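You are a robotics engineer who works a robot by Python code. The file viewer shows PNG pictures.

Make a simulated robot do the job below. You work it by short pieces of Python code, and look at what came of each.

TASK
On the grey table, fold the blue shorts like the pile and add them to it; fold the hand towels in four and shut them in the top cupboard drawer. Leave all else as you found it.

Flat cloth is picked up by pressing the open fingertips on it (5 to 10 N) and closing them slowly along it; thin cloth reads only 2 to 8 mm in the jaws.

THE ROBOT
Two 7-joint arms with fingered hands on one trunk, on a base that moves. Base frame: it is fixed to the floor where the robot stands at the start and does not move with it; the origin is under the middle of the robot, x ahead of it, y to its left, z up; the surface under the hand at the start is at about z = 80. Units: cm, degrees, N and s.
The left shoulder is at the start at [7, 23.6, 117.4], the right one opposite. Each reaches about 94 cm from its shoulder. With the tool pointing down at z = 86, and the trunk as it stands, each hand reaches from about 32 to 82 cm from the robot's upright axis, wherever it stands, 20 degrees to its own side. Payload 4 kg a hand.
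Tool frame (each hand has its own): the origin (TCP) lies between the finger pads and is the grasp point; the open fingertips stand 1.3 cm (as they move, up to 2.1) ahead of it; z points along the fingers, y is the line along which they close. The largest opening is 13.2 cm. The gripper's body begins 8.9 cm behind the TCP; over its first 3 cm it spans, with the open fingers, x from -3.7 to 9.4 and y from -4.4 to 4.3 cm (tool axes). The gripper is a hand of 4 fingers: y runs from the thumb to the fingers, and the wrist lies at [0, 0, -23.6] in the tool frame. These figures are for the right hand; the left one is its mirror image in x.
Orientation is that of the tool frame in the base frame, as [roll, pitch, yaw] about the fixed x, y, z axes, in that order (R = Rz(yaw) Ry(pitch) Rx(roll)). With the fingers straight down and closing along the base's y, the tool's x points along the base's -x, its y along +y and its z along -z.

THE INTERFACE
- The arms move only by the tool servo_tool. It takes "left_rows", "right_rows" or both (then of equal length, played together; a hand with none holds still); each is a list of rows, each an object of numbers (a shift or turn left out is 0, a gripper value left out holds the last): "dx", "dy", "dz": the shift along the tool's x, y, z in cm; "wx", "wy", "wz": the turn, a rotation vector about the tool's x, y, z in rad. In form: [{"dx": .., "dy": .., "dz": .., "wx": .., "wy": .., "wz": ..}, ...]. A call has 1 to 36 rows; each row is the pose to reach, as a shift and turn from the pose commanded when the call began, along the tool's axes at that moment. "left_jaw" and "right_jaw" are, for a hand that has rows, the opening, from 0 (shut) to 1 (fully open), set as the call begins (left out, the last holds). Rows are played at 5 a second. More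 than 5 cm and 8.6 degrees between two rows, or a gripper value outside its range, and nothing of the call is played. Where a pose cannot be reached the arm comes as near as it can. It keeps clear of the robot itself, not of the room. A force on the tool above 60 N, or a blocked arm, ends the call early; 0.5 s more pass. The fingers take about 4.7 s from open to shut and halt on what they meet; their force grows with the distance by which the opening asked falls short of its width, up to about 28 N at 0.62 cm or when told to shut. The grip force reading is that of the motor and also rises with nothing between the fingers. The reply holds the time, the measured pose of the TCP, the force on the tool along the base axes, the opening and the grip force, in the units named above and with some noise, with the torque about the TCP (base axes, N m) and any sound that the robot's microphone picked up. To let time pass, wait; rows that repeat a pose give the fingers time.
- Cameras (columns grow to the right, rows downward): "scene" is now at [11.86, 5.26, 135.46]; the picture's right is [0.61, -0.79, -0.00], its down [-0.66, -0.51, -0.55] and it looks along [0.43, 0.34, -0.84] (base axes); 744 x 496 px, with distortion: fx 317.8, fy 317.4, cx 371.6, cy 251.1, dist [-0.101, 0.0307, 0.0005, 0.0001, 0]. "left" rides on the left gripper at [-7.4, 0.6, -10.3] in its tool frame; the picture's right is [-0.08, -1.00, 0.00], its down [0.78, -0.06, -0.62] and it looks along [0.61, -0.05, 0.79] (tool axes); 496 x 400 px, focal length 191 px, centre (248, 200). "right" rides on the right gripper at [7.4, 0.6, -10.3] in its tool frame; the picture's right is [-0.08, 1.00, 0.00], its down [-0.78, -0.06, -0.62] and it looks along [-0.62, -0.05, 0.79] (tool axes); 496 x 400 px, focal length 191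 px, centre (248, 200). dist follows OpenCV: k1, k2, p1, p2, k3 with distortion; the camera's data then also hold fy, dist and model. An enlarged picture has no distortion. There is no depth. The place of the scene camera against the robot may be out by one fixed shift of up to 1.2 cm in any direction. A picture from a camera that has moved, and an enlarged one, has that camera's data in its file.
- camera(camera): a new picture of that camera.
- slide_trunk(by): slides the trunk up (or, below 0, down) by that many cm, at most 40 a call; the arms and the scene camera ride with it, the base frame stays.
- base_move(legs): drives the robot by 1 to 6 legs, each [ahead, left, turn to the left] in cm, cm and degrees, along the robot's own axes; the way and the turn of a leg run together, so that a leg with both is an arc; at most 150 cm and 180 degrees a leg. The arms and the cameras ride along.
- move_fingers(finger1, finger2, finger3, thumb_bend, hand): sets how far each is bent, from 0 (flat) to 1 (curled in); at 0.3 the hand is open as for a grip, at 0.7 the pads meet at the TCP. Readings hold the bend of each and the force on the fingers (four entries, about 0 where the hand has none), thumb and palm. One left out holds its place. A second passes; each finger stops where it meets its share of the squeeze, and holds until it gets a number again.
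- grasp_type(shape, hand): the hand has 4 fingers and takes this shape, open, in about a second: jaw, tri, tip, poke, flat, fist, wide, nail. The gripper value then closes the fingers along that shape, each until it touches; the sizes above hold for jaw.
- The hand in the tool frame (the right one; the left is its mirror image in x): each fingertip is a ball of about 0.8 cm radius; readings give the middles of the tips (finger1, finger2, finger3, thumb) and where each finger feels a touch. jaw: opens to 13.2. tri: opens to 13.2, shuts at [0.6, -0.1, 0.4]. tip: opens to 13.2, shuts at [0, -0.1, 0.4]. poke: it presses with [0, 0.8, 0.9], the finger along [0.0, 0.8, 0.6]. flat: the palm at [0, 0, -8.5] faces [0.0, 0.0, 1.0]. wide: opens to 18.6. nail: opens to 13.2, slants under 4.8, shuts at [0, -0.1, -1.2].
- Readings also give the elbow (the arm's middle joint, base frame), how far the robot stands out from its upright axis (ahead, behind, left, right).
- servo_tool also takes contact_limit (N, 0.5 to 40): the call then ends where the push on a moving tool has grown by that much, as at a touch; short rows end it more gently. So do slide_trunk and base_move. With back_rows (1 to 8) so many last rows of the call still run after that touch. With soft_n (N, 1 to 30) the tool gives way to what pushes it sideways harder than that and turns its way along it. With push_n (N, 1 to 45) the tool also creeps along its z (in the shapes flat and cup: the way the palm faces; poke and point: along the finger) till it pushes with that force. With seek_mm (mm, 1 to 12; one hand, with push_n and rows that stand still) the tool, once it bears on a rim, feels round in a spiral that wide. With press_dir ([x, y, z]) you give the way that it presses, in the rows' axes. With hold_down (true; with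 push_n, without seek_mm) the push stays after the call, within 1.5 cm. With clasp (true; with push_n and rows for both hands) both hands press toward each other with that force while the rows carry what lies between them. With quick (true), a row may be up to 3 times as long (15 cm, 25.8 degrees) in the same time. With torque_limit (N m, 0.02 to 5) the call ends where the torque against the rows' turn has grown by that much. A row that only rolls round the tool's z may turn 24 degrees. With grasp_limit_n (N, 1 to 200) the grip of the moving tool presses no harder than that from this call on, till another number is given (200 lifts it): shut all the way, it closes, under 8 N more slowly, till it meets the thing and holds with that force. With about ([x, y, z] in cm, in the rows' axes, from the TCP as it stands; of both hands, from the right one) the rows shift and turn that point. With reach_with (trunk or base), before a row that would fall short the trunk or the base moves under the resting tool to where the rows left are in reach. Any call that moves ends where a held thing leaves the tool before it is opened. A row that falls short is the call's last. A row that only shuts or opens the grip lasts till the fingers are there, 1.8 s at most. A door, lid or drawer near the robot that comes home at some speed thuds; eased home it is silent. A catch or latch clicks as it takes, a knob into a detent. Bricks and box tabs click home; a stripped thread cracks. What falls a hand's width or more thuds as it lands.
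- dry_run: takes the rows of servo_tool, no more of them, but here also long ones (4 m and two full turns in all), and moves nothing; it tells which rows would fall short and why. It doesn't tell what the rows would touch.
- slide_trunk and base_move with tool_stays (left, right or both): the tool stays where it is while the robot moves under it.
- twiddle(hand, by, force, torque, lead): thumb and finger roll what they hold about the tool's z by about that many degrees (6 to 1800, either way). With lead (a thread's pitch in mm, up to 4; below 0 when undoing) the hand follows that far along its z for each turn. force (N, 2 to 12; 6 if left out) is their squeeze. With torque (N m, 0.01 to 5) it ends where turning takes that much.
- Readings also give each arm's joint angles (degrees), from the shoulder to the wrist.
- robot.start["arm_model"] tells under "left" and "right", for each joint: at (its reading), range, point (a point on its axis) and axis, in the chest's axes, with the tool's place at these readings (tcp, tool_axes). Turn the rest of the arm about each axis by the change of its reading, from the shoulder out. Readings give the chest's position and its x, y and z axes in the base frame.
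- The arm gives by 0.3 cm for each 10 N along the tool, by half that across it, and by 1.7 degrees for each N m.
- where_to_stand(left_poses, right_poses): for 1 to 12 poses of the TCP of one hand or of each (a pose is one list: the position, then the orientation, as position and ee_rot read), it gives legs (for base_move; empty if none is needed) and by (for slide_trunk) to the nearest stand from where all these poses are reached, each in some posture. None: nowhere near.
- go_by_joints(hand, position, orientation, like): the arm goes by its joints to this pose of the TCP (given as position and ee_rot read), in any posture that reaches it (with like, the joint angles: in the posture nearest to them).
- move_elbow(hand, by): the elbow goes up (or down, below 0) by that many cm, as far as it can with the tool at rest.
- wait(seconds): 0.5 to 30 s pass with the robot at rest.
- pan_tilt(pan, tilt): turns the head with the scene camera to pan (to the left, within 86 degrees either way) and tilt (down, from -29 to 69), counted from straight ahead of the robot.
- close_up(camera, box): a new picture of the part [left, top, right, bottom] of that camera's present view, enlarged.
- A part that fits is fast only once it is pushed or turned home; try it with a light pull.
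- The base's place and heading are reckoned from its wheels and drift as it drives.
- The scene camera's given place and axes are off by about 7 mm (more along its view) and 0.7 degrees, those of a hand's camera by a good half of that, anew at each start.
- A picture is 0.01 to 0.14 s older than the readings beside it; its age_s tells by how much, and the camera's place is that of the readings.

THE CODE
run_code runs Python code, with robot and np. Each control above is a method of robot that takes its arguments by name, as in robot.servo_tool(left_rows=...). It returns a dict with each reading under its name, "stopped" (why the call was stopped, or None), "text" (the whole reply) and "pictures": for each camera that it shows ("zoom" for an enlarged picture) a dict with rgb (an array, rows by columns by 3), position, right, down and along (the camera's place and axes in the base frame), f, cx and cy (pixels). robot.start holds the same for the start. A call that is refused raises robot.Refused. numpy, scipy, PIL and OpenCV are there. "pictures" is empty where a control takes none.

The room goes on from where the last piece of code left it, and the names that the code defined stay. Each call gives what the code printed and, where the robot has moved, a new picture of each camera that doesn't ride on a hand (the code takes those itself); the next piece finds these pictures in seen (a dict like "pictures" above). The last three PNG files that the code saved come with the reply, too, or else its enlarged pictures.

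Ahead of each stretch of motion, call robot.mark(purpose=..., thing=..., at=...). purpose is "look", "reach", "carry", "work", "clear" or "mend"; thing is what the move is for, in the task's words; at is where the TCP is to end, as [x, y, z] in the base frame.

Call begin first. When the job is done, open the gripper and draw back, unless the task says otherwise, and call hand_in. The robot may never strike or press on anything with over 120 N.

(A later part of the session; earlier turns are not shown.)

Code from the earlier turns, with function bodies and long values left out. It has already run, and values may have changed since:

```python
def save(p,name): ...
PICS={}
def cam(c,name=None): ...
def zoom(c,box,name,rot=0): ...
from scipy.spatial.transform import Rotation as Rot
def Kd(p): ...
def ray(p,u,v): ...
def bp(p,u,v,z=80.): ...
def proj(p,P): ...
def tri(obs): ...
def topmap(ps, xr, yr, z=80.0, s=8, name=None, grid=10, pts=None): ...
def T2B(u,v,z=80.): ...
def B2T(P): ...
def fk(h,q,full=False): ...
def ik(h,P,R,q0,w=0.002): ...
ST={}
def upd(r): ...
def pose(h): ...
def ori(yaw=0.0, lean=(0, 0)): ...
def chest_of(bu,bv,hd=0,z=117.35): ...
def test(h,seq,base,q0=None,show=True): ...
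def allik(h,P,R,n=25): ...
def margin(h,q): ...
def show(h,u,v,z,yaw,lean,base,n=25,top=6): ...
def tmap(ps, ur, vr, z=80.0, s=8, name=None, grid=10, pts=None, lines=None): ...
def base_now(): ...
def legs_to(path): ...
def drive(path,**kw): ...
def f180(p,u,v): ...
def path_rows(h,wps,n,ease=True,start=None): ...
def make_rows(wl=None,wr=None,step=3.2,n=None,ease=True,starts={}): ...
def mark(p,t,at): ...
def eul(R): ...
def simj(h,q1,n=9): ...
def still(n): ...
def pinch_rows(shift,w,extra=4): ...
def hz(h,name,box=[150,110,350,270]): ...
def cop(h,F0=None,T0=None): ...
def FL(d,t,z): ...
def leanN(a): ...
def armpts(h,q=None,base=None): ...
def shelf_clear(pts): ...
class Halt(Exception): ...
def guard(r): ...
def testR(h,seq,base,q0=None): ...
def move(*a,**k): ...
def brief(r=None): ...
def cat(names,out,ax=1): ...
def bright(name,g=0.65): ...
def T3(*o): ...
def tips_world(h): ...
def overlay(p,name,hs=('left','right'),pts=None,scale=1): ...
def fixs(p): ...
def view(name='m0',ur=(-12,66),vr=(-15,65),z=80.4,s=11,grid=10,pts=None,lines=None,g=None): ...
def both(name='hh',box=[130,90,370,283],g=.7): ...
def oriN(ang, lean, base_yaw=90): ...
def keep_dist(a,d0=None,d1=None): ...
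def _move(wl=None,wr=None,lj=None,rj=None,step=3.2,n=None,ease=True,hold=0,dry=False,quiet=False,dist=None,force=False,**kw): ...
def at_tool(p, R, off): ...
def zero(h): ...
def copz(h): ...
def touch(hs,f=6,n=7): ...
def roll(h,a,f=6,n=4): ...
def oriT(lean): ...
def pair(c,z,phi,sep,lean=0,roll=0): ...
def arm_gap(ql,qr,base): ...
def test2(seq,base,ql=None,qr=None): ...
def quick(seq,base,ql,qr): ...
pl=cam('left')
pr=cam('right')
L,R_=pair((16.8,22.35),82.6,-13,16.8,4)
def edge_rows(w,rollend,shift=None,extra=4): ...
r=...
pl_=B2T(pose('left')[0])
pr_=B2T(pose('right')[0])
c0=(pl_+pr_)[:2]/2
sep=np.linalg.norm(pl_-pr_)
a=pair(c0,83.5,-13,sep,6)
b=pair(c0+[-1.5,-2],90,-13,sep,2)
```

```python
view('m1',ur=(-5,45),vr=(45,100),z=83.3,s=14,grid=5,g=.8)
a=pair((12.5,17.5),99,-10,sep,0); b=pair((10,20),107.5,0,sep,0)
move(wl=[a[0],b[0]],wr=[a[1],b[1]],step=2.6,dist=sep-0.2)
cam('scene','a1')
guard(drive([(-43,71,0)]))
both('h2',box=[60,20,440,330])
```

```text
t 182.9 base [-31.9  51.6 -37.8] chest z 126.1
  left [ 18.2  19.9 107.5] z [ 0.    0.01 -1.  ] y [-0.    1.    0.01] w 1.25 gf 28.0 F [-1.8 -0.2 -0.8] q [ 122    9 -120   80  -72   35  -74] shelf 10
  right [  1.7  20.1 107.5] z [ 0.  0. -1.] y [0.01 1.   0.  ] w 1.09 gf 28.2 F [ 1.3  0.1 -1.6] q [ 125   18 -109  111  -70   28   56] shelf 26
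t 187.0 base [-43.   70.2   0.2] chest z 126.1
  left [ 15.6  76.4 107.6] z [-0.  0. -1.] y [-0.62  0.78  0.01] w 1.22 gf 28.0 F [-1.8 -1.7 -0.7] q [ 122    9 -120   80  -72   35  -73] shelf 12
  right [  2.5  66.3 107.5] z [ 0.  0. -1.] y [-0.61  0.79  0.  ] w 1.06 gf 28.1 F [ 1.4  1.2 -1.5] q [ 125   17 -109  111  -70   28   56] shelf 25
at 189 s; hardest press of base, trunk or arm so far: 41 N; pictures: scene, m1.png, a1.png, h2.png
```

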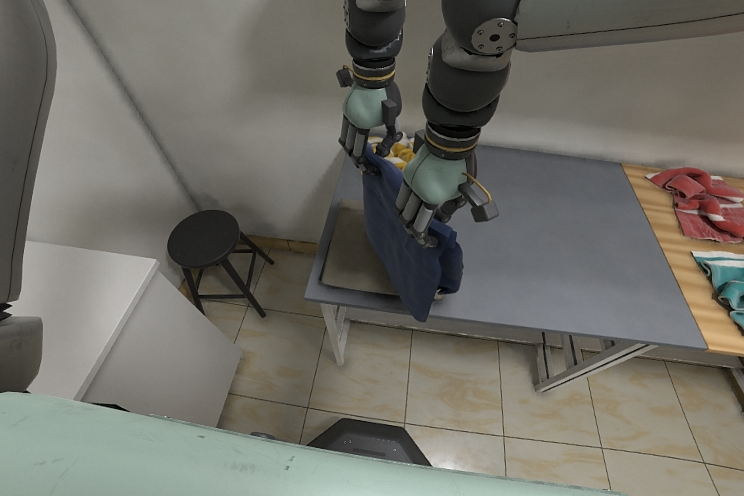

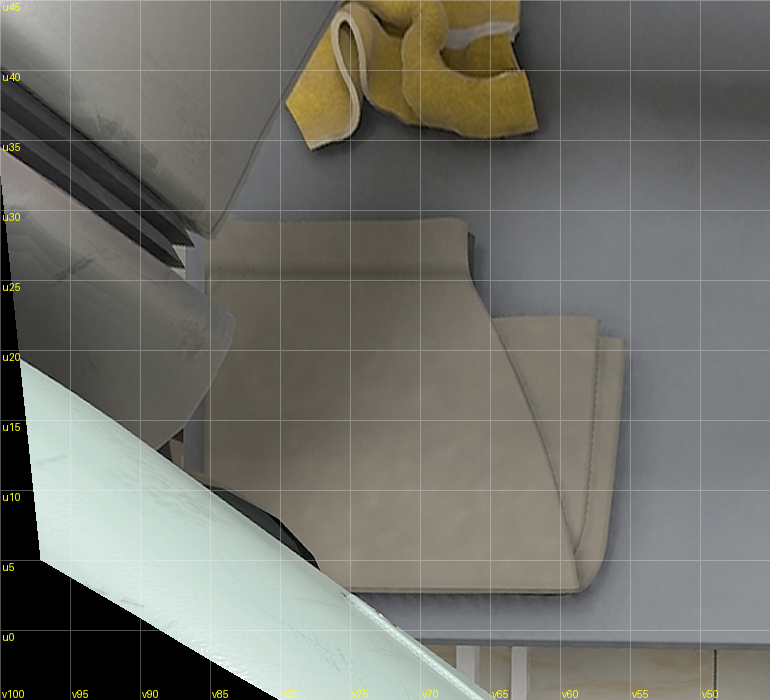

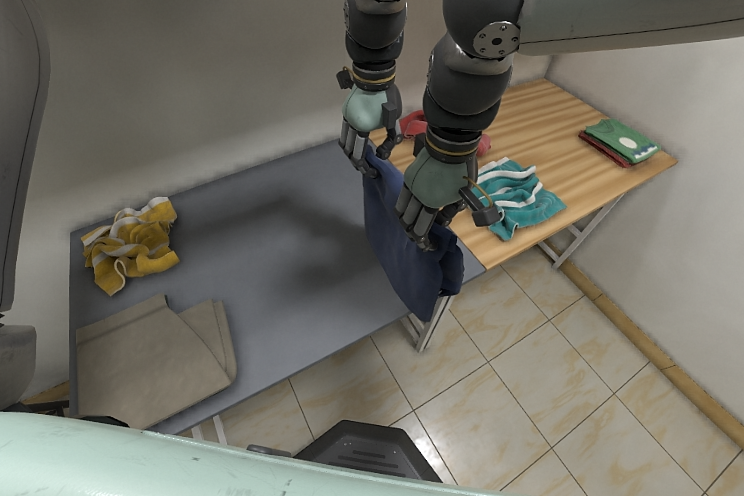

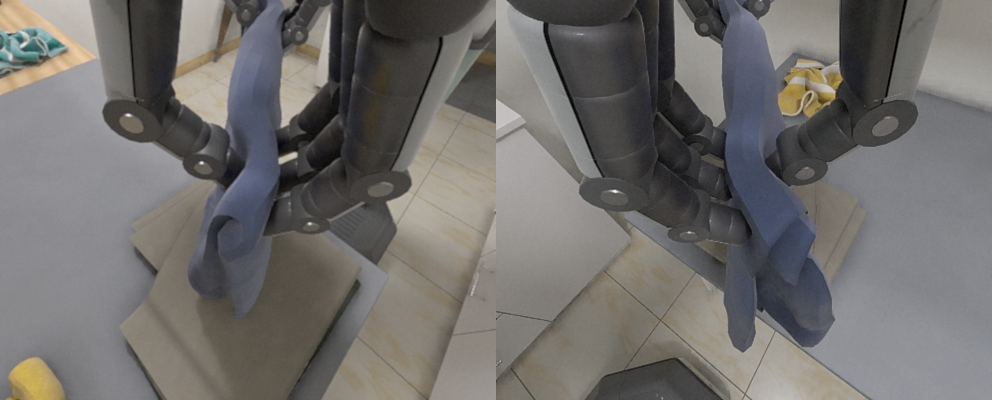

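```python
pl=cam('left');pr=cam('right')
tmap([pl],(-5,40),(48,95),z=83.3,s=11,name='a',grid=5);tmap([pr],(-5,40),(48,95),z=83.3,s=11,name='b',grid=5)
view('c',ur=(-5,40),vr=(48,95),z=83.3,s=11,grid=5); cat(['a','b','c'],'m1'); bright('m1',.8)
sep=16.35
Q=[pair((19,72.7),108.5,70,sep,12),pair((29,72.8),107.5,90,sep,22),pair((25,72.8),102,90,sep,26),pair((10,72.8),89,90,sep,38),pair((7,72.8),87,90,sep,42)]
test2(Q,base_now()+(126.1,),ST['left_joint angles'],ST['right_joint angles'])
move(wl=[q[0] for q in Q],wr=[q[1] for q in Q],dist=sep,step=2.8,dry=True);
```

```text
(np.float64(-43.027522782645164), np.float64(70.18184154885758), np.float64(0.1999999999999993), 126.1)
  left [ 21.8  80.4 108.5] [ 119.   18. -116.   81.  -69.   22.  -47.] err 0.0 0.0 elbow [ -6. 102. 141.] shelf 9
  right [ 16.2  65.  108.5] [ 129.    6. -125.   90.  -63.   27.   10.] err 0.0 0.0 elbow [ -8.  45. 147.] shelf 14
   gap 15
  left [ 29.   81.  107.5] [ 115.   14. -116.   72.  -66.   10.  -31.] err 0.0 0.0 elbow [ -4.  99. 139.] shelf 7
  right [ 29.   64.6 107.5] [ 123.    1. -136.   72.  -49.   24.  -15.] err 0.0 0.0 elbow [ -6.  48. 144.] shelf 7
   gap 15
  left [ 25.  81. 102.] [ 112.   21. -117.   89.  -62.   -3.  -22.] err 0.0 0.0 elbow [ -4. 103. 138.] shelf 14
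  right [ 25.   64.6 102. ] [ 123.    5. -135.   88.  -46.    8.   -7.] err 0.0 0.0 elbow [ -5.  45. 143.] shelf 14
   gap 16
  left [10. 81. 89.] [ 101.   22. -125.  122.  -62.  -45.    6.] err 0.0 0.0 elbow [ -3. 104. 131.] shelf 29
  right [10.  64.6 89. ] [ 113.   -1. -139.  118.  -52.  -35.   24.] err 0.0 0.0 elbow [ -3.  49. 137.] shelf 27
   gap 14
  left [ 7. 81. 87.] [  96.   17. -128.  125.  -68.  -55.   18.] err 0.0 0.0 elbow [ -2. 102. 128.] shelf 28
  right [ 7.  64.6 87. ] [ 108.   -7. -140.  121.  -60.  -43.   37.] err 0.0 0.0 elbow [ -3.  53. 135.] shelf 27
   gap 11
dry 25 ['every row is in reach']
at 191 s; hardest press of base, trunk or arm so far: 41 N; pictures: scene, m1.png
```

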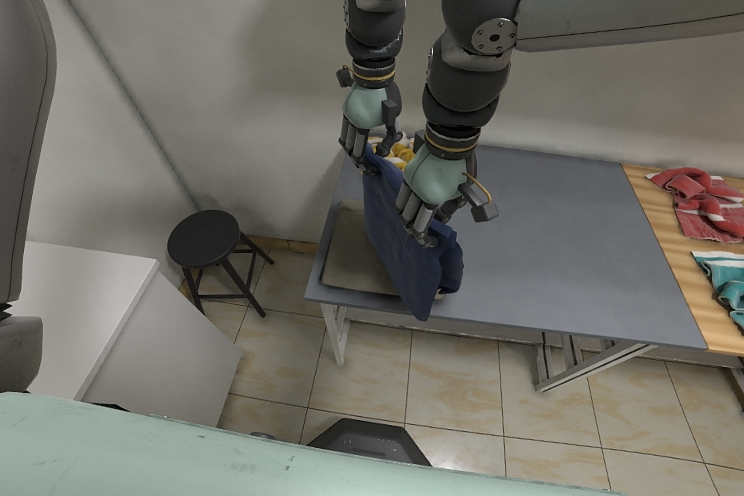

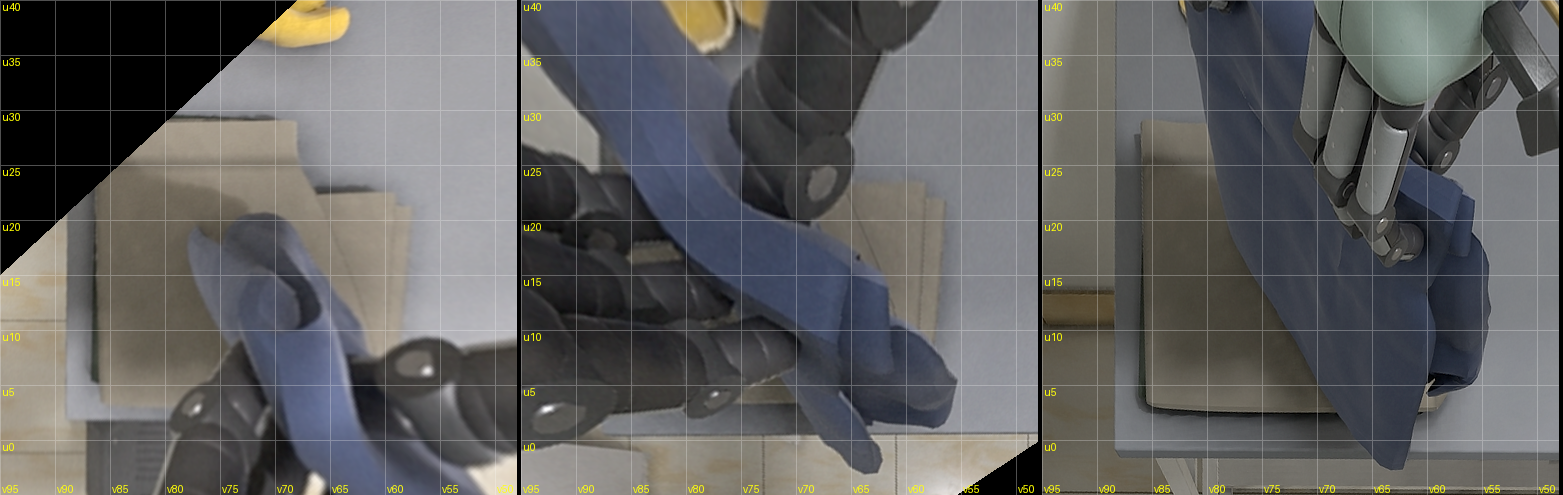

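```python
vc=73.3
Q=[pair((19,72.8),108.5,70,sep,12),pair((29,vc),107.5,90,sep,22),pair((25.5,vc),102.5,90,sep,26),pair((10,vc),89.3,90,sep,36)]
move(wl=[q[0] for q in Q],wr=[q[1] for q in Q],dist=sep,step=2.3)
both('h2',box=[40,0,460,330])
view('m1',ur=(-5,45),vr=(45,100),z=84.5,s=14,grid=5,g=.8)
```

```text
t 196.7 base [-43.   70.2   0.2] chest z 126.1
  left [10.  81.5 89.3] z [ 0.59 -0.   -0.81] y [-0.81  0.   -0.59] w 1.12 gf 28.2 F [-0.8 -1.   0.5] q [ 102   23 -124  122  -62  -42    5] shelf 29
  right [10.  65.1 89.4] z [ 0.58 -0.01 -0.81] y [-0.81 -0.   -0.58] w 1.06 gf 28.3 F [ 0.3  2.1 -0.9] q [ 106    8 -127  117  -62  -35   18] shelf 26
at 197 s; hardest press of base, trunk or arm so far: 41 N; pictures: scene, h2.png, m1.png
```

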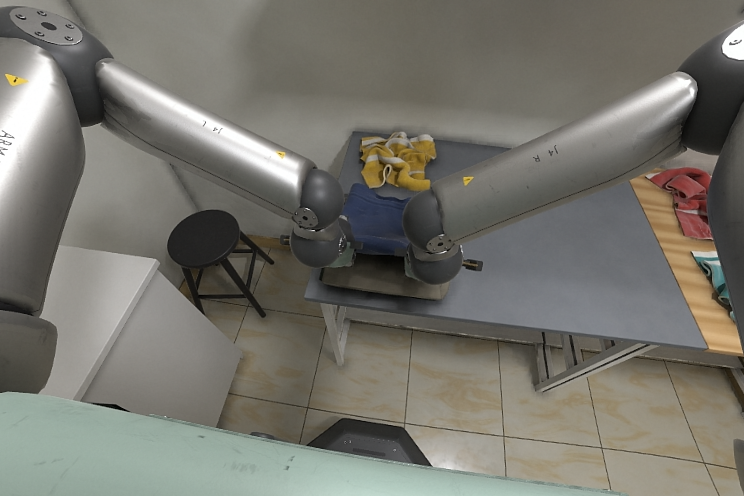

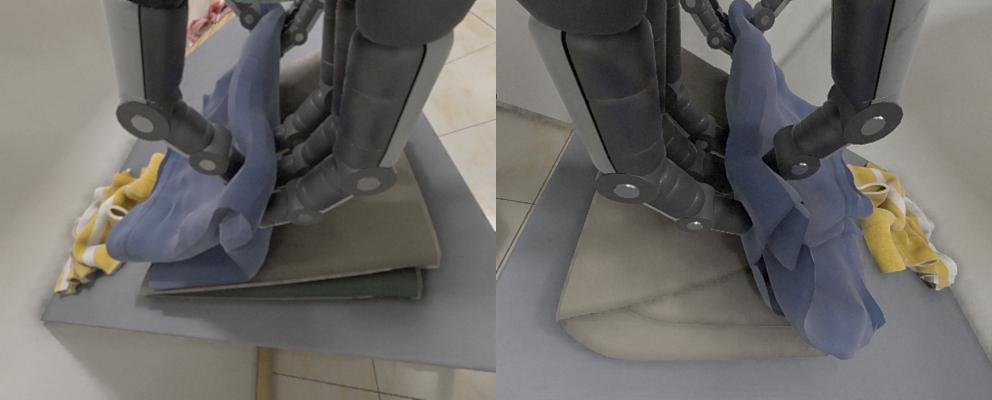

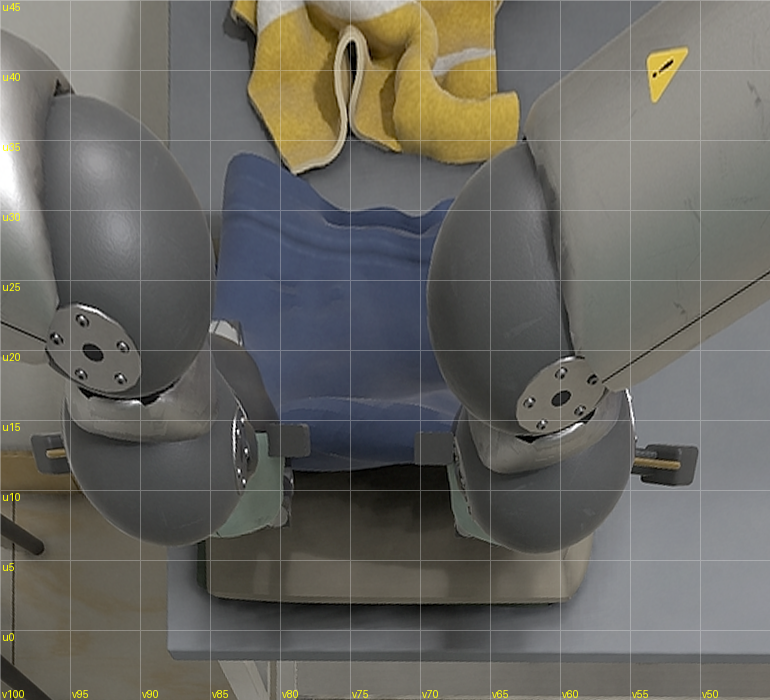

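```python
Q=[pair((6.3,vc),86.7,90,sep,41)]
move(wl=[q[0] for q in Q],wr=[q[1] for q in Q],n=4)
mark('clear','blue shorts',(-1,58,96))
Q=[pair((5.7,vc),86.9,90,sep,41),pair((3.5,vc),87.4,90,sep+1,36),pair((0.5,vc),89.5,90,sep+3,24),pair((0.5,vc),97,90,sep+20,5)]
move(wl=[q[0] for q in Q],wr=[q[1] for q in Q],lj=0.3,rj=0.3,step=2.0)
both('h2',box=[40,0,460,330])
view('m1',ur=(-5,45),vr=(45,100),z=84.5,s=14,grid=5,g=.8)
```

```text
t 198.3 base [-43.   70.2   0.2] chest z 126.2
  left [ 6.3 81.5 86.6] z [ 0.66  0.   -0.75] y [-0.75 -0.   -0.66] w 1.12 gf 28.2 F [-0.9 -0.9  0.3] q [  96   17 -128  126  -70  -55   21] shelf 28
  right [ 6.3 65.1 86.6] z [ 0.66  0.   -0.75] y [-0.75  0.   -0.66] w 1.06 gf 28.0 F [ 1.1  1.7 -0.7] q [ 100    1 -131  121  -71  -47   34] shelf 26
t 201.6 base [-43.   70.2   0.2] chest z 126.1
  left [ 0.5 91.4 97. ] z [ 0.09  0.   -1.  ] y [-1.    0.   -0.09] w 3.96 gf 0.0 F [-0.7 -0.3  0.1] q [ 116   46 -118  129  -72    4  -10] shelf 29
  right [ 0.4 55.1 97. ] z [ 0.09  0.   -1.  ] y [-1.   -0.   -0.09] w 4.03 gf 0.2 F [-0.  -0.1 -0.3] q [ 118   34 -120  128  -66    5    0] shelf 29
at 202 s; hardest press of base, trunk or arm so far: 41 N; pictures: scene, h2.png, m1.png
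```

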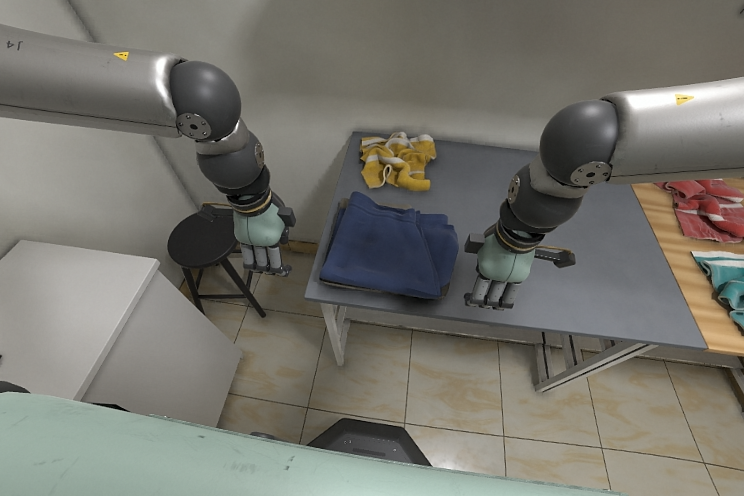

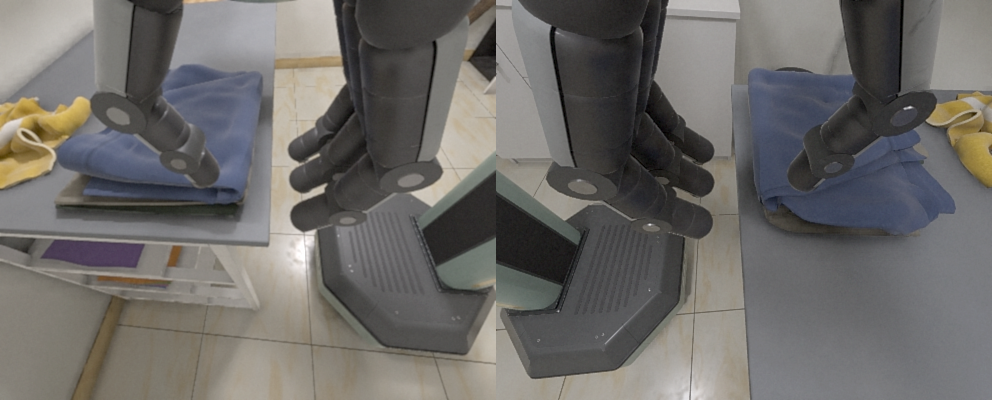

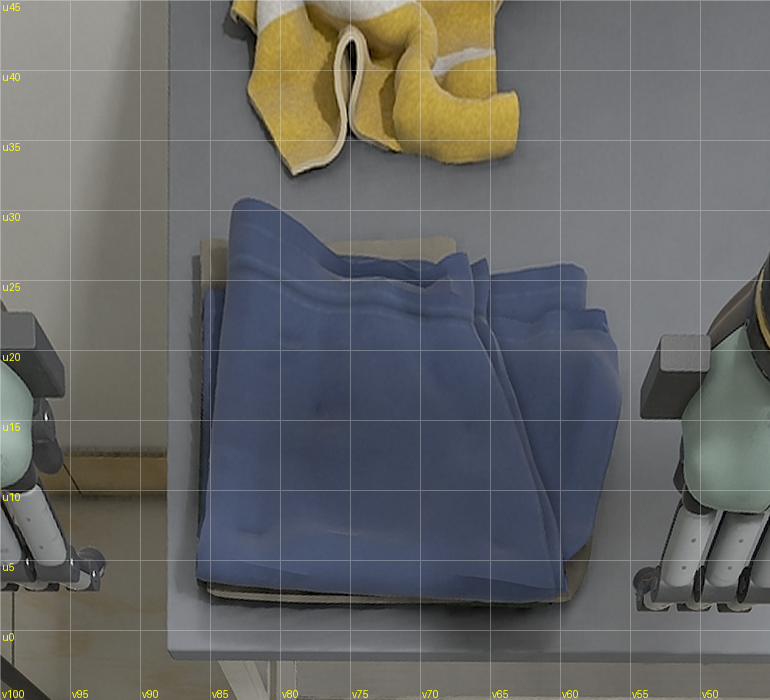

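```python
zoom('scene',[305,170,475,315],'z1'); bright('z1',.8)
zoom('left',[290,110,460,260],'a',180);zoom('right',[100,150,290,310],'b',180); cat(['a','b'],'z2'); bright('z2',.8)
zoom('scene',[345,120,455,200],'z3'); bright('z3',.85)
```

```text
at 202 s; hardest press of base, trunk or arm so far: 41 N; pictures: z1.png, z2.png, z3.png
```

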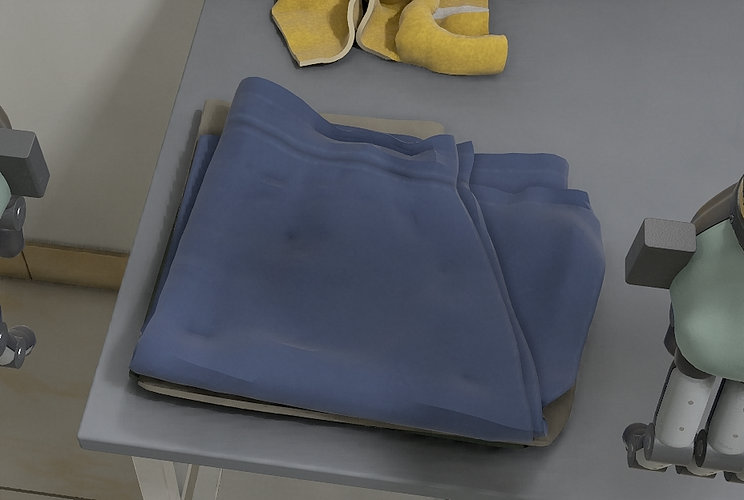

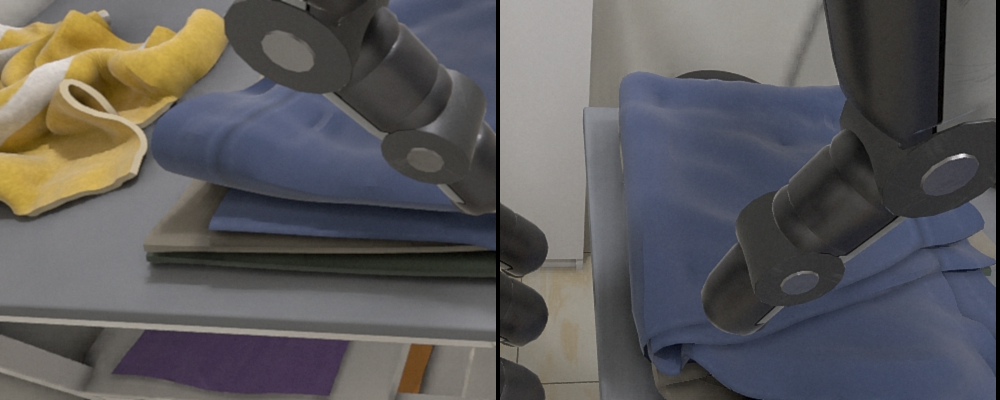

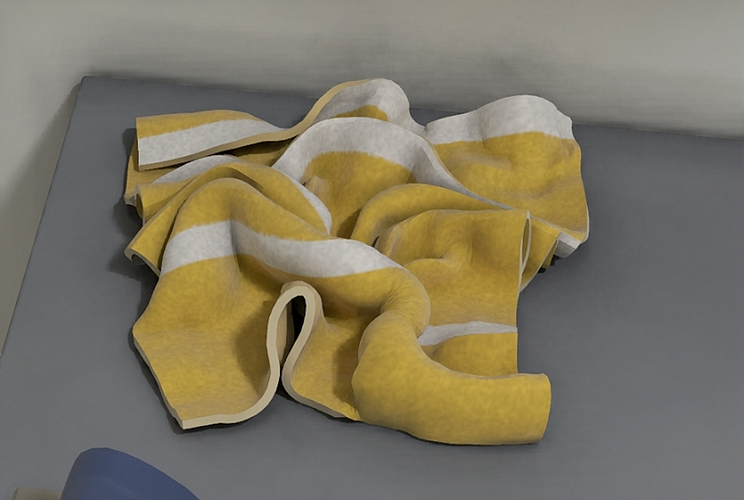

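```python
PICS['yA']=fixs(PICS['z3'])
mark('reach','yellow hand towel',(37,82,83))
guard(drive([(-28,72,0)]))
p=fixs(cam('scene'))
def sbox(ur,vr,z=82,name='z1',g=.85):
    p=fixs(robot.camera(camera='scene')['pictures']['scene'])
    C=np.array([T2B(u,v,z) for u in np.linspace(*ur,4) for v in np.linspace(*vr,4)]); uv=proj(p,C)
    x0,y0=np.clip(uv.min(0),0,[743,495]); x1,y1=np.clip(uv.max(0),0,[744,496])
    q=fixs(robot.close_up(camera='scene',box=[int(x0),int(y0),int(x1),int(y1)])['pictures']['zoom']); PICS[name]=q; save(q,name+'.png'); bright(name,g); return q
PICS['yB']=sbox((26,66),(58,92))
tmap([PICS['yB']],(22,68),(54,94),z=81.5,s=18,name='m1',grid=5)
zoom('left',[290,100,496,300],'a',180);zoom('right',[0,110,210,310],'b',180); cat(['a','b'],'z2'); bright('z2',.8)
```

```text
t 203.7 base [-28.2  72.3  -0.2] chest z 126.1
  left [15.7 93.  97. ] z [ 0.09  0.   -1.  ] y [-1.    0.01 -0.09] w 3.96 gf 0.0 F [-0.3 -0.2  0.2] q [ 116   46 -118  130  -72    3  -10] shelf 14
  right [15.4 56.7 97. ] z [ 0.09  0.   -1.  ] y [-1.    0.   -0.09] w 4.03 gf 0.0 F [-0.3 -0.2 -0.6] q [ 118   34 -120  128  -66    5    0] shelf 14
at 204 s; hardest press of base, trunk or arm so far: 41 N; pictures: scene, z1.png, m1.png, z2.png
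```

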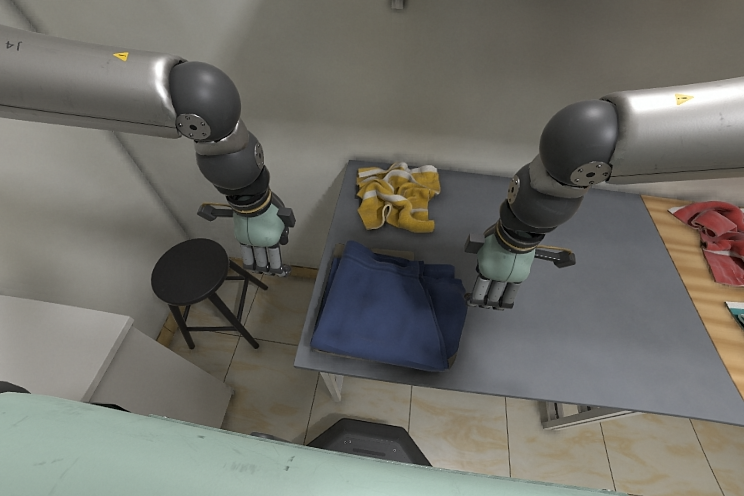

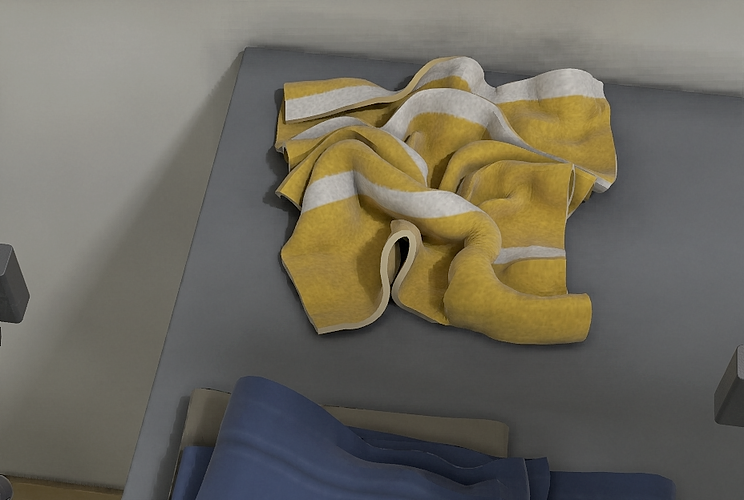

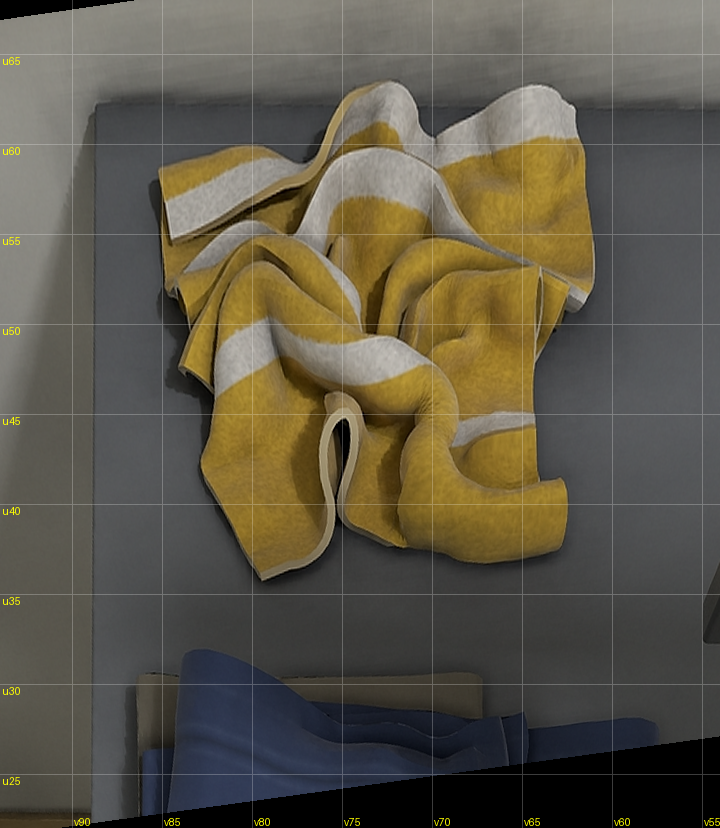

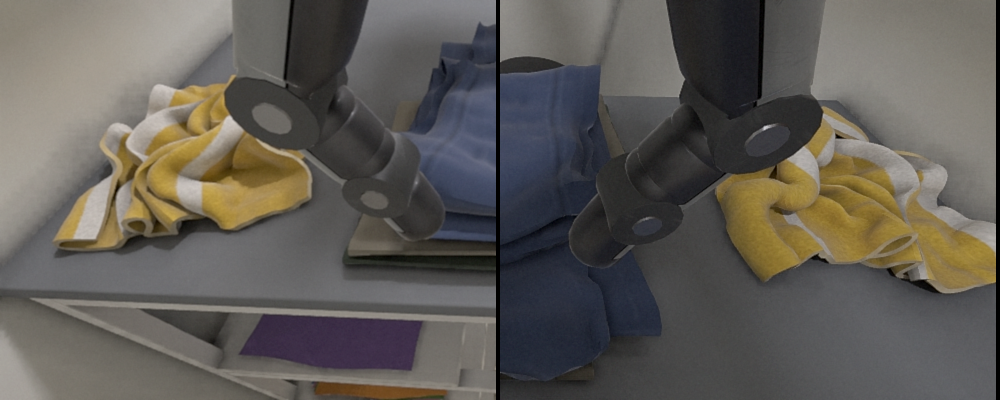

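```python
def rows_clear(a):
    base=base_now()+(ST['chest position'][2],); c,Rc=chest_of(*base); best=99
    for k,rows in a.items():
        h=k.split('_')[0]; P0,R0=pose(h); q=np.array(ST[h+'_joint angles'],float)
        for r_ in rows[::2]+rows[-1:]:
            P=P0+R0@np.array([r_.get(x,0) for x in('dx','dy','dz')]); R=R0@Rot.from_rotvec([r_.get(x,0) for x in('wx','wy','wz')]).as_matrix()
            q,e,ea=ik(h,Rc.T@(P-c),Rc.T@R,q); best=min(best,shelf_clear(armpts(h,q,base)))
    return best
def _move(wl=None,wr=None,lj=None,rj=None,step=3.2,n=None,ease=True,hold=0,dry=False,quiet=False,dist=None,force=False,minclear=1.5,**kw):
    a=make_rows(wl,wr,step,n,ease)
    N=len(next(iter(a.values())))
    if N+hold>36:
        a=make_rows(wl,wr,step,36-hold,ease); N=len(next(iter(a.values())))
        assert N+hold<=36,'too long %d'%N
    if dist is not None: a=keep_dist(a,None,None if dist is True else dist)
    for k in a: a[k]=a[k]+[a[k][-1]]*hold
    cl=rows_clear(a)
    r=robot.dry_run(**a); t=[l for l in r['text'].split('\n') if 'fingertips at' not in l]
    if dry: print('dry',N,'shelf %.1f'%cl,t); return r
    if cl<minclear: raise Halt('shelf clearance %.1f'%cl)
    if 'fall short' in r['text'] and not force and 'reach_with' not in kw: raise Halt(t)
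    if lj is not None: a['left_jaw']=lj
    if rj is not None: a['right_jaw']=rj
    r=upd(robot.servo_tool(**a,**kw))
    if not quiet or r.get('stopped'): brief(r)
    return r
move(wl=[((25,93,91),ori(90,(4,0))),((36,88,88),ori(90))],wr=[((25,52,90.5),ori(90,(4,0))),((37,52,87),ori(90))],lj=0.35,rj=0.35)
zoom('left',[150,110,350,290],'yl',180);zoom('right',[130,130,330,310],'yr',180); cat(['yl','yr'],'z2'); bright('z2',.8)
```

```text
t 207.0 base [-28.2  72.3  -0.2] chest z 126.0
  left [36.  87.9 88. ] z [-0. -0. -1.] y [-1.  0.  0.] w 4.52 gf 0.0 F [-0.3 -0.3 -0.1] q [  99   17 -122   69  -64   18  -36] shelf 5
  right [37.  52.1 87. ] z [ 0.  0. -1.] y [-1.  0. -0.] w 4.55 gf 0.1 F [-0.2 -0.1 -0.1] q [ 100   19 -127   67  -61   21  -39] shelf 6
at 207 s; hardest press of base, trunk or arm so far: 41 N; pictures: scene, z2.png
```

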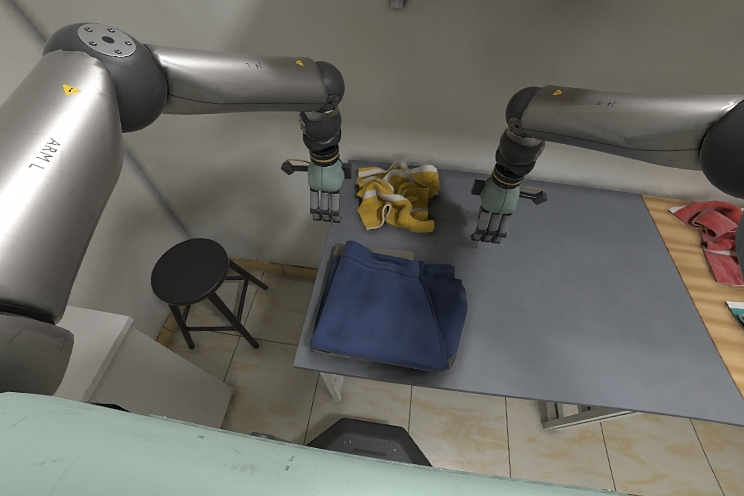

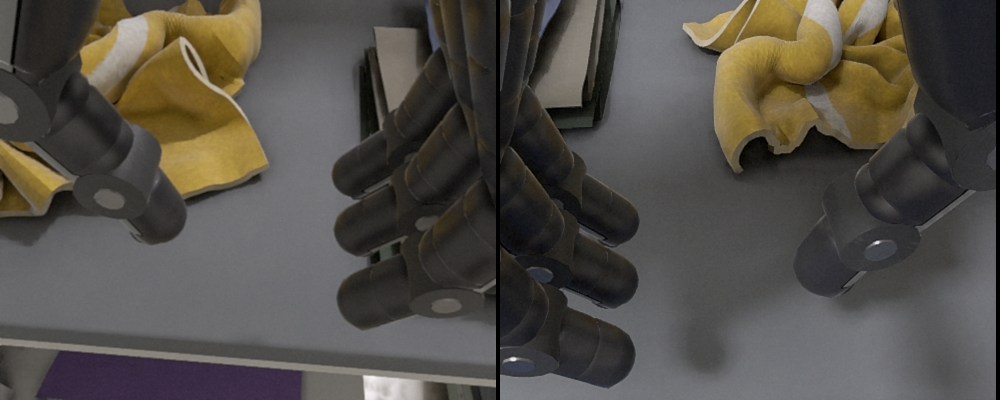

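```python
yB,yl,yr=PICS['yB'],PICS['yl'],PICS['yr']
print('L corner',T3((yB,318,333),f180(yl,268,167)))
print('L loop',T3((yB,402,235),f180(yl,186,40)))
print('R corner',T3((yB,586,340),f180(yr,238,172)), B2T(bp(*f180(yr,238,172),80.2)).round(1))
print('R arch top',T3((yB,590,308),f180(yr,262,135)))
print('R far foot',B2T(bp(*f180(yr,281,151),80.2)).round(1))
tmap([yl],(28,50),(68,92),z=81.0,s=24,name='a',grid=2.5);tmap([yr],(28,50),(54,78),z=80.5,s=24,name='b',grid=2.5); cat(['a','b'],'m1'); bright('m1',.8)
```

```text
L corner (array([35.9, 79.6, 81.2]), array([0.1, 0.1]))
L loop (array([40.6, 74.9, 85.8]), array([0.2, 0.2]))
R corner (array([39.2, 62.7, 80.3]), array([0.5, 0.5])) [39.7 63.4 80.2]
R arch top (array([40.2, 62.9, 82.6]), array([0.7, 0.7]))
R far foot [42.6 65.1 80.2]
at 207 s; hardest press of base, trunk or arm so far: 41 N; pictures: m1.png
```

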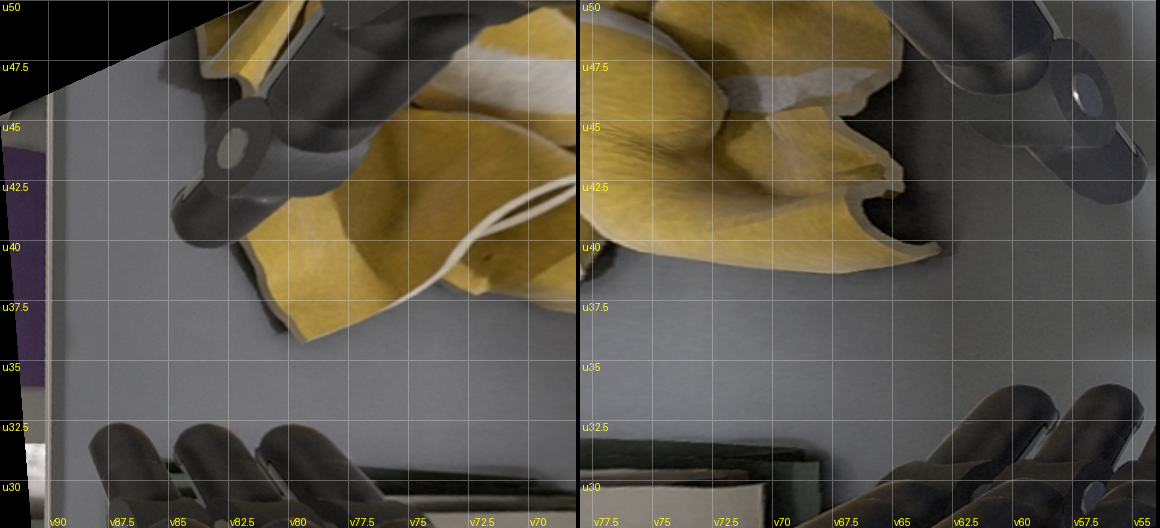

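```python
def oriE(yaw,roll=2.3,lean=0):
    # edge pinch: fingers on the side given by yaw, a little lower than the thumb
    bd=np.array([np.sin(np.radians(yaw)),-np.cos(np.radians(yaw))]); return ori(yaw,tuple((roll+lean)*bd))
def edge_close(hs,w,rollend=0.03,f=5,jaw=0.0,shift=None):
    a={}
    for h in hs: a[h+'_rows']=edge_rows(w,rollend,shift,extra=3); a[h+'_jaw']=jaw
    r=guard(upd(robot.servo_tool(**a,push_n=f))); brief(r)
    for h in hs: print(h,ST[h+'_fingertips'])
move(wl=[((37.5,79.5,86.5),oriE(116)),((37.8,78.2,82.2),oriE(116))],lj=0.27,step=2.6)
touch(['left'],5,7)
zoom('left',[150,110,350,290],'a',180)
edge_close(['left'],3.6,jaw=0.0)
zoom('left',[150,110,350,290],'b',180); cat(['a','b'],'z2'); bright('z2',.8)
```

```text
t 209.6 base [-28.2  72.3  -0.2] chest z 126.0
  left [37.9 78.2 82.2] z [ 0.04  0.02 -1.  ] y [-0.9  -0.44 -0.04] w 3.66 gf 0.1 F [-0.4 -0.4  0. ] q [  88    0 -119   47  -66   15  -12] shelf 10
  right [37. 52. 87.] z [ 0.01  0.   -1.  ] y [-1.    0.   -0.01] w 4.55 gf 0.1 F [-0.1  0.   0.3] q [ 100   19 -127   67  -61   21  -39] shelf 6
t 211.5 base [-28.2  72.3  -0.2] chest z 126.0
  left [37.9 78.2 81.6] z [ 0.04  0.02 -1.  ] y [-0.9  -0.44 -0.04] w 3.43 gf 0.0 F [-1.7  0.3  7. ] q [  87    0 -119   46  -66   15  -12] shelf 10
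  right [36.9 52.  87. ] z [ 0.01  0.   -1.  ] y [-1.    0.   -0.01] w 4.55 gf 0.1 F [-0.2 -0.  -0.2] q [  99   19 -127   67  -61   21  -39] shelf 6
   | left_touch: [[-2.26, 2.56, 1.48], -, [2.26, 2.5, 1.51], -]
left cop (array([-1.2,  0.6, -7. ]), array([-7., -4., -3.]), np.float64(-0.4), np.float64(0.9)) [[-2.27, 2.62, 0.45], [-0.06, 2.59, 0.5], [2.28, 2.53, 0.52], [0.03, -2.7, 0.35]]
t 214.0 base [-28.2  72.3  -0.2] chest z 126.0
  left [39.3 78.9 81.6] z [ 0.07  0.03 -1.  ] y [-0.9  -0.44 -0.07] w 0.0 gf 27.6 F [ 1.4 -0.2  4.1] q [  87   -2 -120   44  -65   15  -14] shelf 11
  right [37. 52. 87.] z [ 0.01  0.   -1.  ] y [-1.    0.   -0.01] w 4.55 gf 0.1 F [-0.2 -0.1 -0.3] q [  99   19 -127   67  -61   21  -39] shelf 6
   | left_touch: [-, [0.04, 1.67, 1.53], -, -]
left [[-2.36, -1.24, -0.15], [0.02, 1.79, 0.7], [2.29, -1.23, -0.29], [-0.01, 0.08, 0.14]]
at 214 s; hardest press of base, trunk or arm so far: 41 N; pictures: scene, z2.png
```

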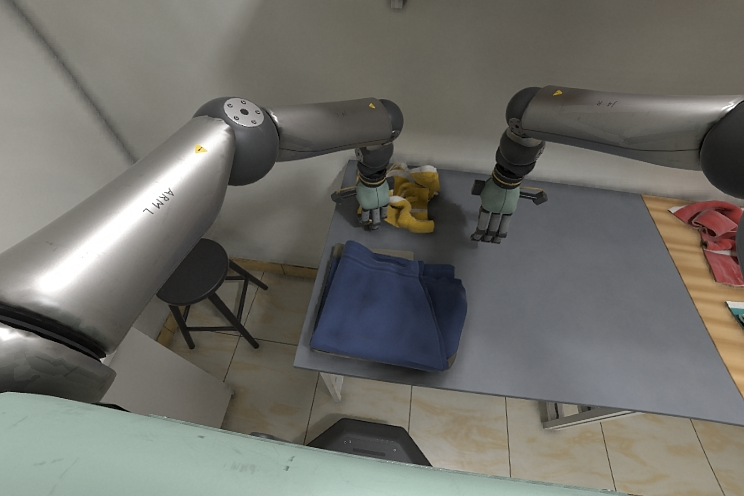

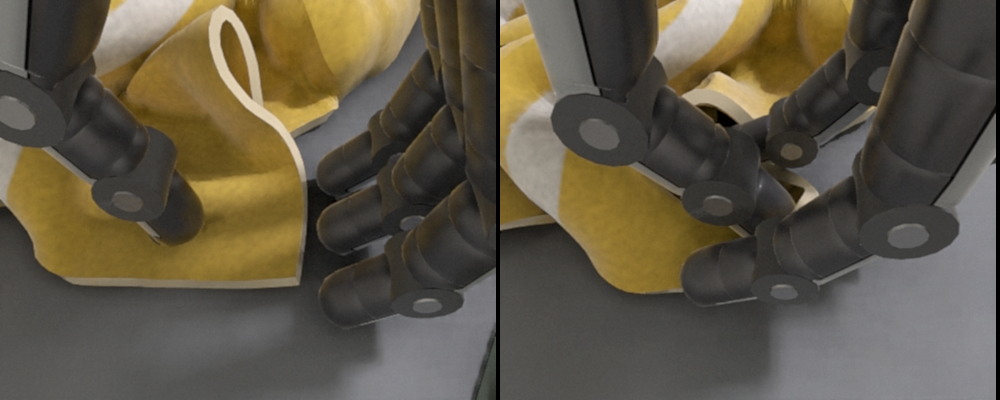

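```python
move(wl=[((39.3,79,83.5),oriE(114)),((38.5,84.5,87),oriE(100,0))],step=2)
print(ST['left_fingertips'])
zoom('left',[130,90,370,290],'a',180); bright('a',.8)
sbox((26,66),(56,94));
```

```text
t 215.9 base [-28.2  72.3  -0.2] chest z 126.0
  left [38.3 84.5 86.7] z [-0. -0. -1.] y [-0.98 -0.18  0.  ] w 0.0 gf 27.3 F [-0.3 -0.5  0. ] q [  95    8 -121   55  -67   21  -30] shelf 6
  right [37. 52. 87.] z [ 0.  0. -1.] y [-1.  0. -0.] w 4.55 gf 0.1 F [-0.1 -0.1 -0.3] q [  99   19 -127   67  -61   21  -39] shelf 6
[[-2.36, -1.24, -0.15], [-0.01, 1.95, 0.59], [2.29, -1.23, -0.29], [-0.01, 0.4, 0.02]]
at 216 s; hardest press of base, trunk or arm so far: 41 N; pictures: scene, a.png, z1.png
```

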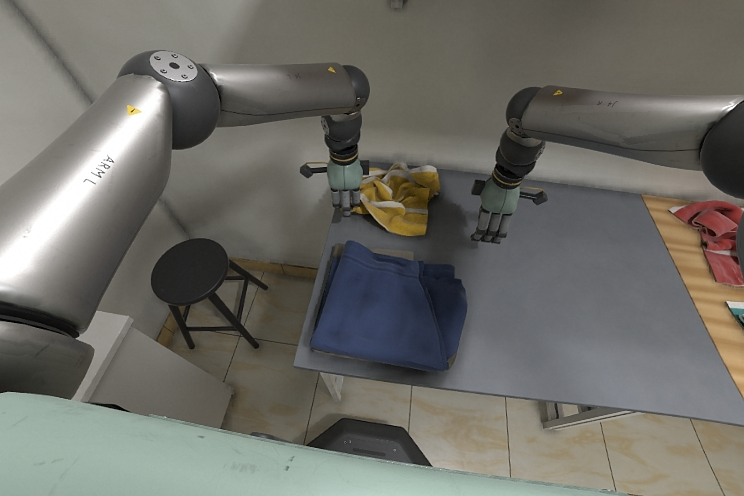

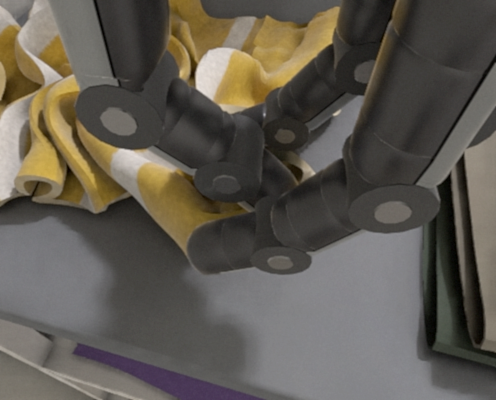

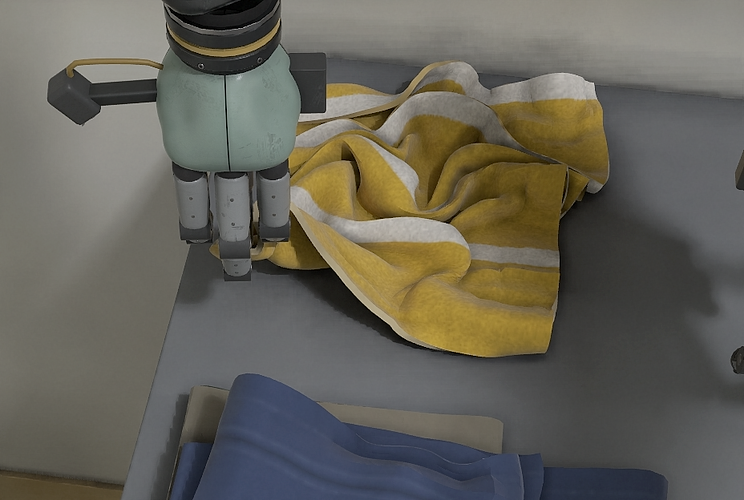

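```python
mark('reach','yellow hand towel',(37,66,81.6))
print(B2T(bp(PICS['z1'],547,351,80.6)).round(1))
move(wr=[((37.5,63,86),oriE(90))],rj=0.27)
zoom('right',[140,90,360,290],'yr',180)
tmap([PICS['yr']],(28,50),(56,80),z=80.6,s=24,name='m1',grid=2.5); cat(['yr','m1'],'m2'); bright('m2',.8)
```

```text
[36.9 64.6 80.6]
t 217.7 base [-28.2  72.3  -0.2] chest z 126.0
  left [38.3 84.5 86.7] z [-0.  0. -1.] y [-0.98 -0.18  0.  ] w 0.0 gf 28.0 F [-0.3 -0.4  0.1] q [  95    8 -121   55  -67   21  -30] shelf 6
  right [37.5 63.  86. ] z [ 0.03 -0.   -1.  ] y [-1.    0.   -0.03] w 3.63 gf 0.1 F [-0.2 -0.6  0. ] q [  96    6 -124   60  -62   19  -32] shelf 7
at 218 s; hardest press of base, trunk or arm so far: 41 N; pictures: scene, m2.png
```

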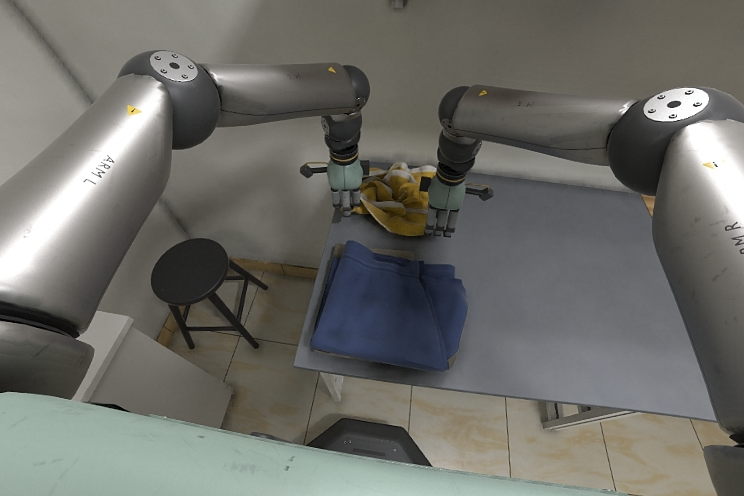

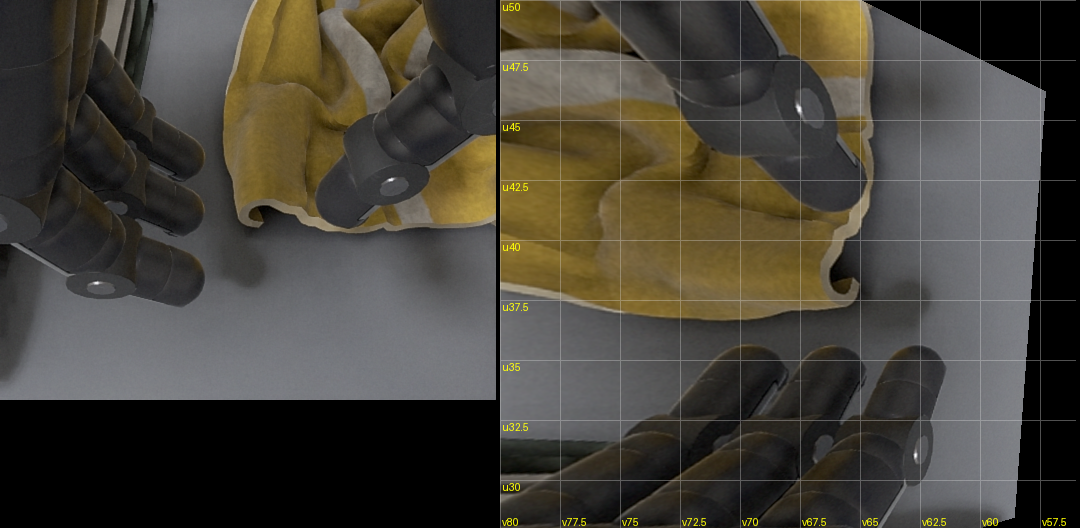

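```python
move(wr=[((37.0,66.8,83.6),oriE(90)),((36.9,67.1,82.3),oriE(90))],n=5)
touch(['right'],4.5,7)
zoom('right',[150,110,350,290],'a',180)
edge_close(['right'],3.6,f=4,jaw=0.0)
zoom('right',[150,110,350,290],'b',180); cat(['a','b'],'z2'); bright('z2',.8)
```

```text
t 219.2 base [-28.2  72.3  -0.2] chest z 126.0
  left [38.3 84.5 86.7] z [-0.  0. -1.] y [-0.98 -0.18  0.  ] w 0.0 gf 27.8 F [-0.3 -0.4  0.1] q [  95    8 -121   55  -67   21  -30] shelf 6
  right [36.9 67.1 82.3] z [ 0.04 -0.01 -1.  ] y [-1.    0.   -0.04] w 3.63 gf 0.0 F [-0.3 -0.2 -0.4] q [  91    0 -124   54  -61   18  -31] shelf 10
t 220.9 base [-28.2  72.3  -0.2] chest z 126.0
  left [38.3 84.5 86.7] z [-0. -0. -1.] y [-0.98 -0.18  0.  ] w 0.0 gf 28.2 F [-0.3 -0.4 -0.1] q [  95    8 -121   55  -67   21  -30] shelf 6
  right [37.  67.1 81.4] z [ 0.04 -0.   -1.  ] y [-1.   -0.   -0.04] w 3.63 gf 0.1 F [-0.7  0.3  4.9] q [  90   -1 -125   52  -60   18  -31] shelf 10
   | right_touch: [-, [-0.22, 2.51, 1.39], [-2.48, 2.48, 1.41], -]
right cop (array([-0.5,  0.2, -5.3]), array([-9., -4., -3.]), np.float64(-0.7), np.float64(1.7)) [[2.27, 2.53, 0.46], [0.02, 2.66, 0.57], [-2.3, 2.64, 0.4], [0.03, -2.77, 0.33]]
t 223.3 base [-28.2  72.3  -0.2] chest z 126.0
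  left [38.3 84.6 86.8] z [-0. -0. -1.] y [-0.98 -0.18  0.  ] w 0.0 gf 28.4 F [-0.4 -0.2 -0.1] q [  95    8 -121   55  -67   21  -30] shelf 6
  right [38.3 67.1 81.6] z [ 0.07 -0.   -1.  ] y [-1.    0.   -0.07] w 0.0 gf 0.0 F [-4.9 -0.1  7.4] q [  90   -2 -125   49  -59   18  -32] shelf 10
   | right_touch: [-, [0.09, 1.28, 1.71], -, -]
right [[2.28, 0.05, 0.58], [-0.07, 1.2, 0.83], [-2.35, 0.07, 0.6], [0.03, -1.62, 0.34]]
at 223 s; hardest press of base, trunk or arm so far: 41 N; pictures: scene, z2.png
```

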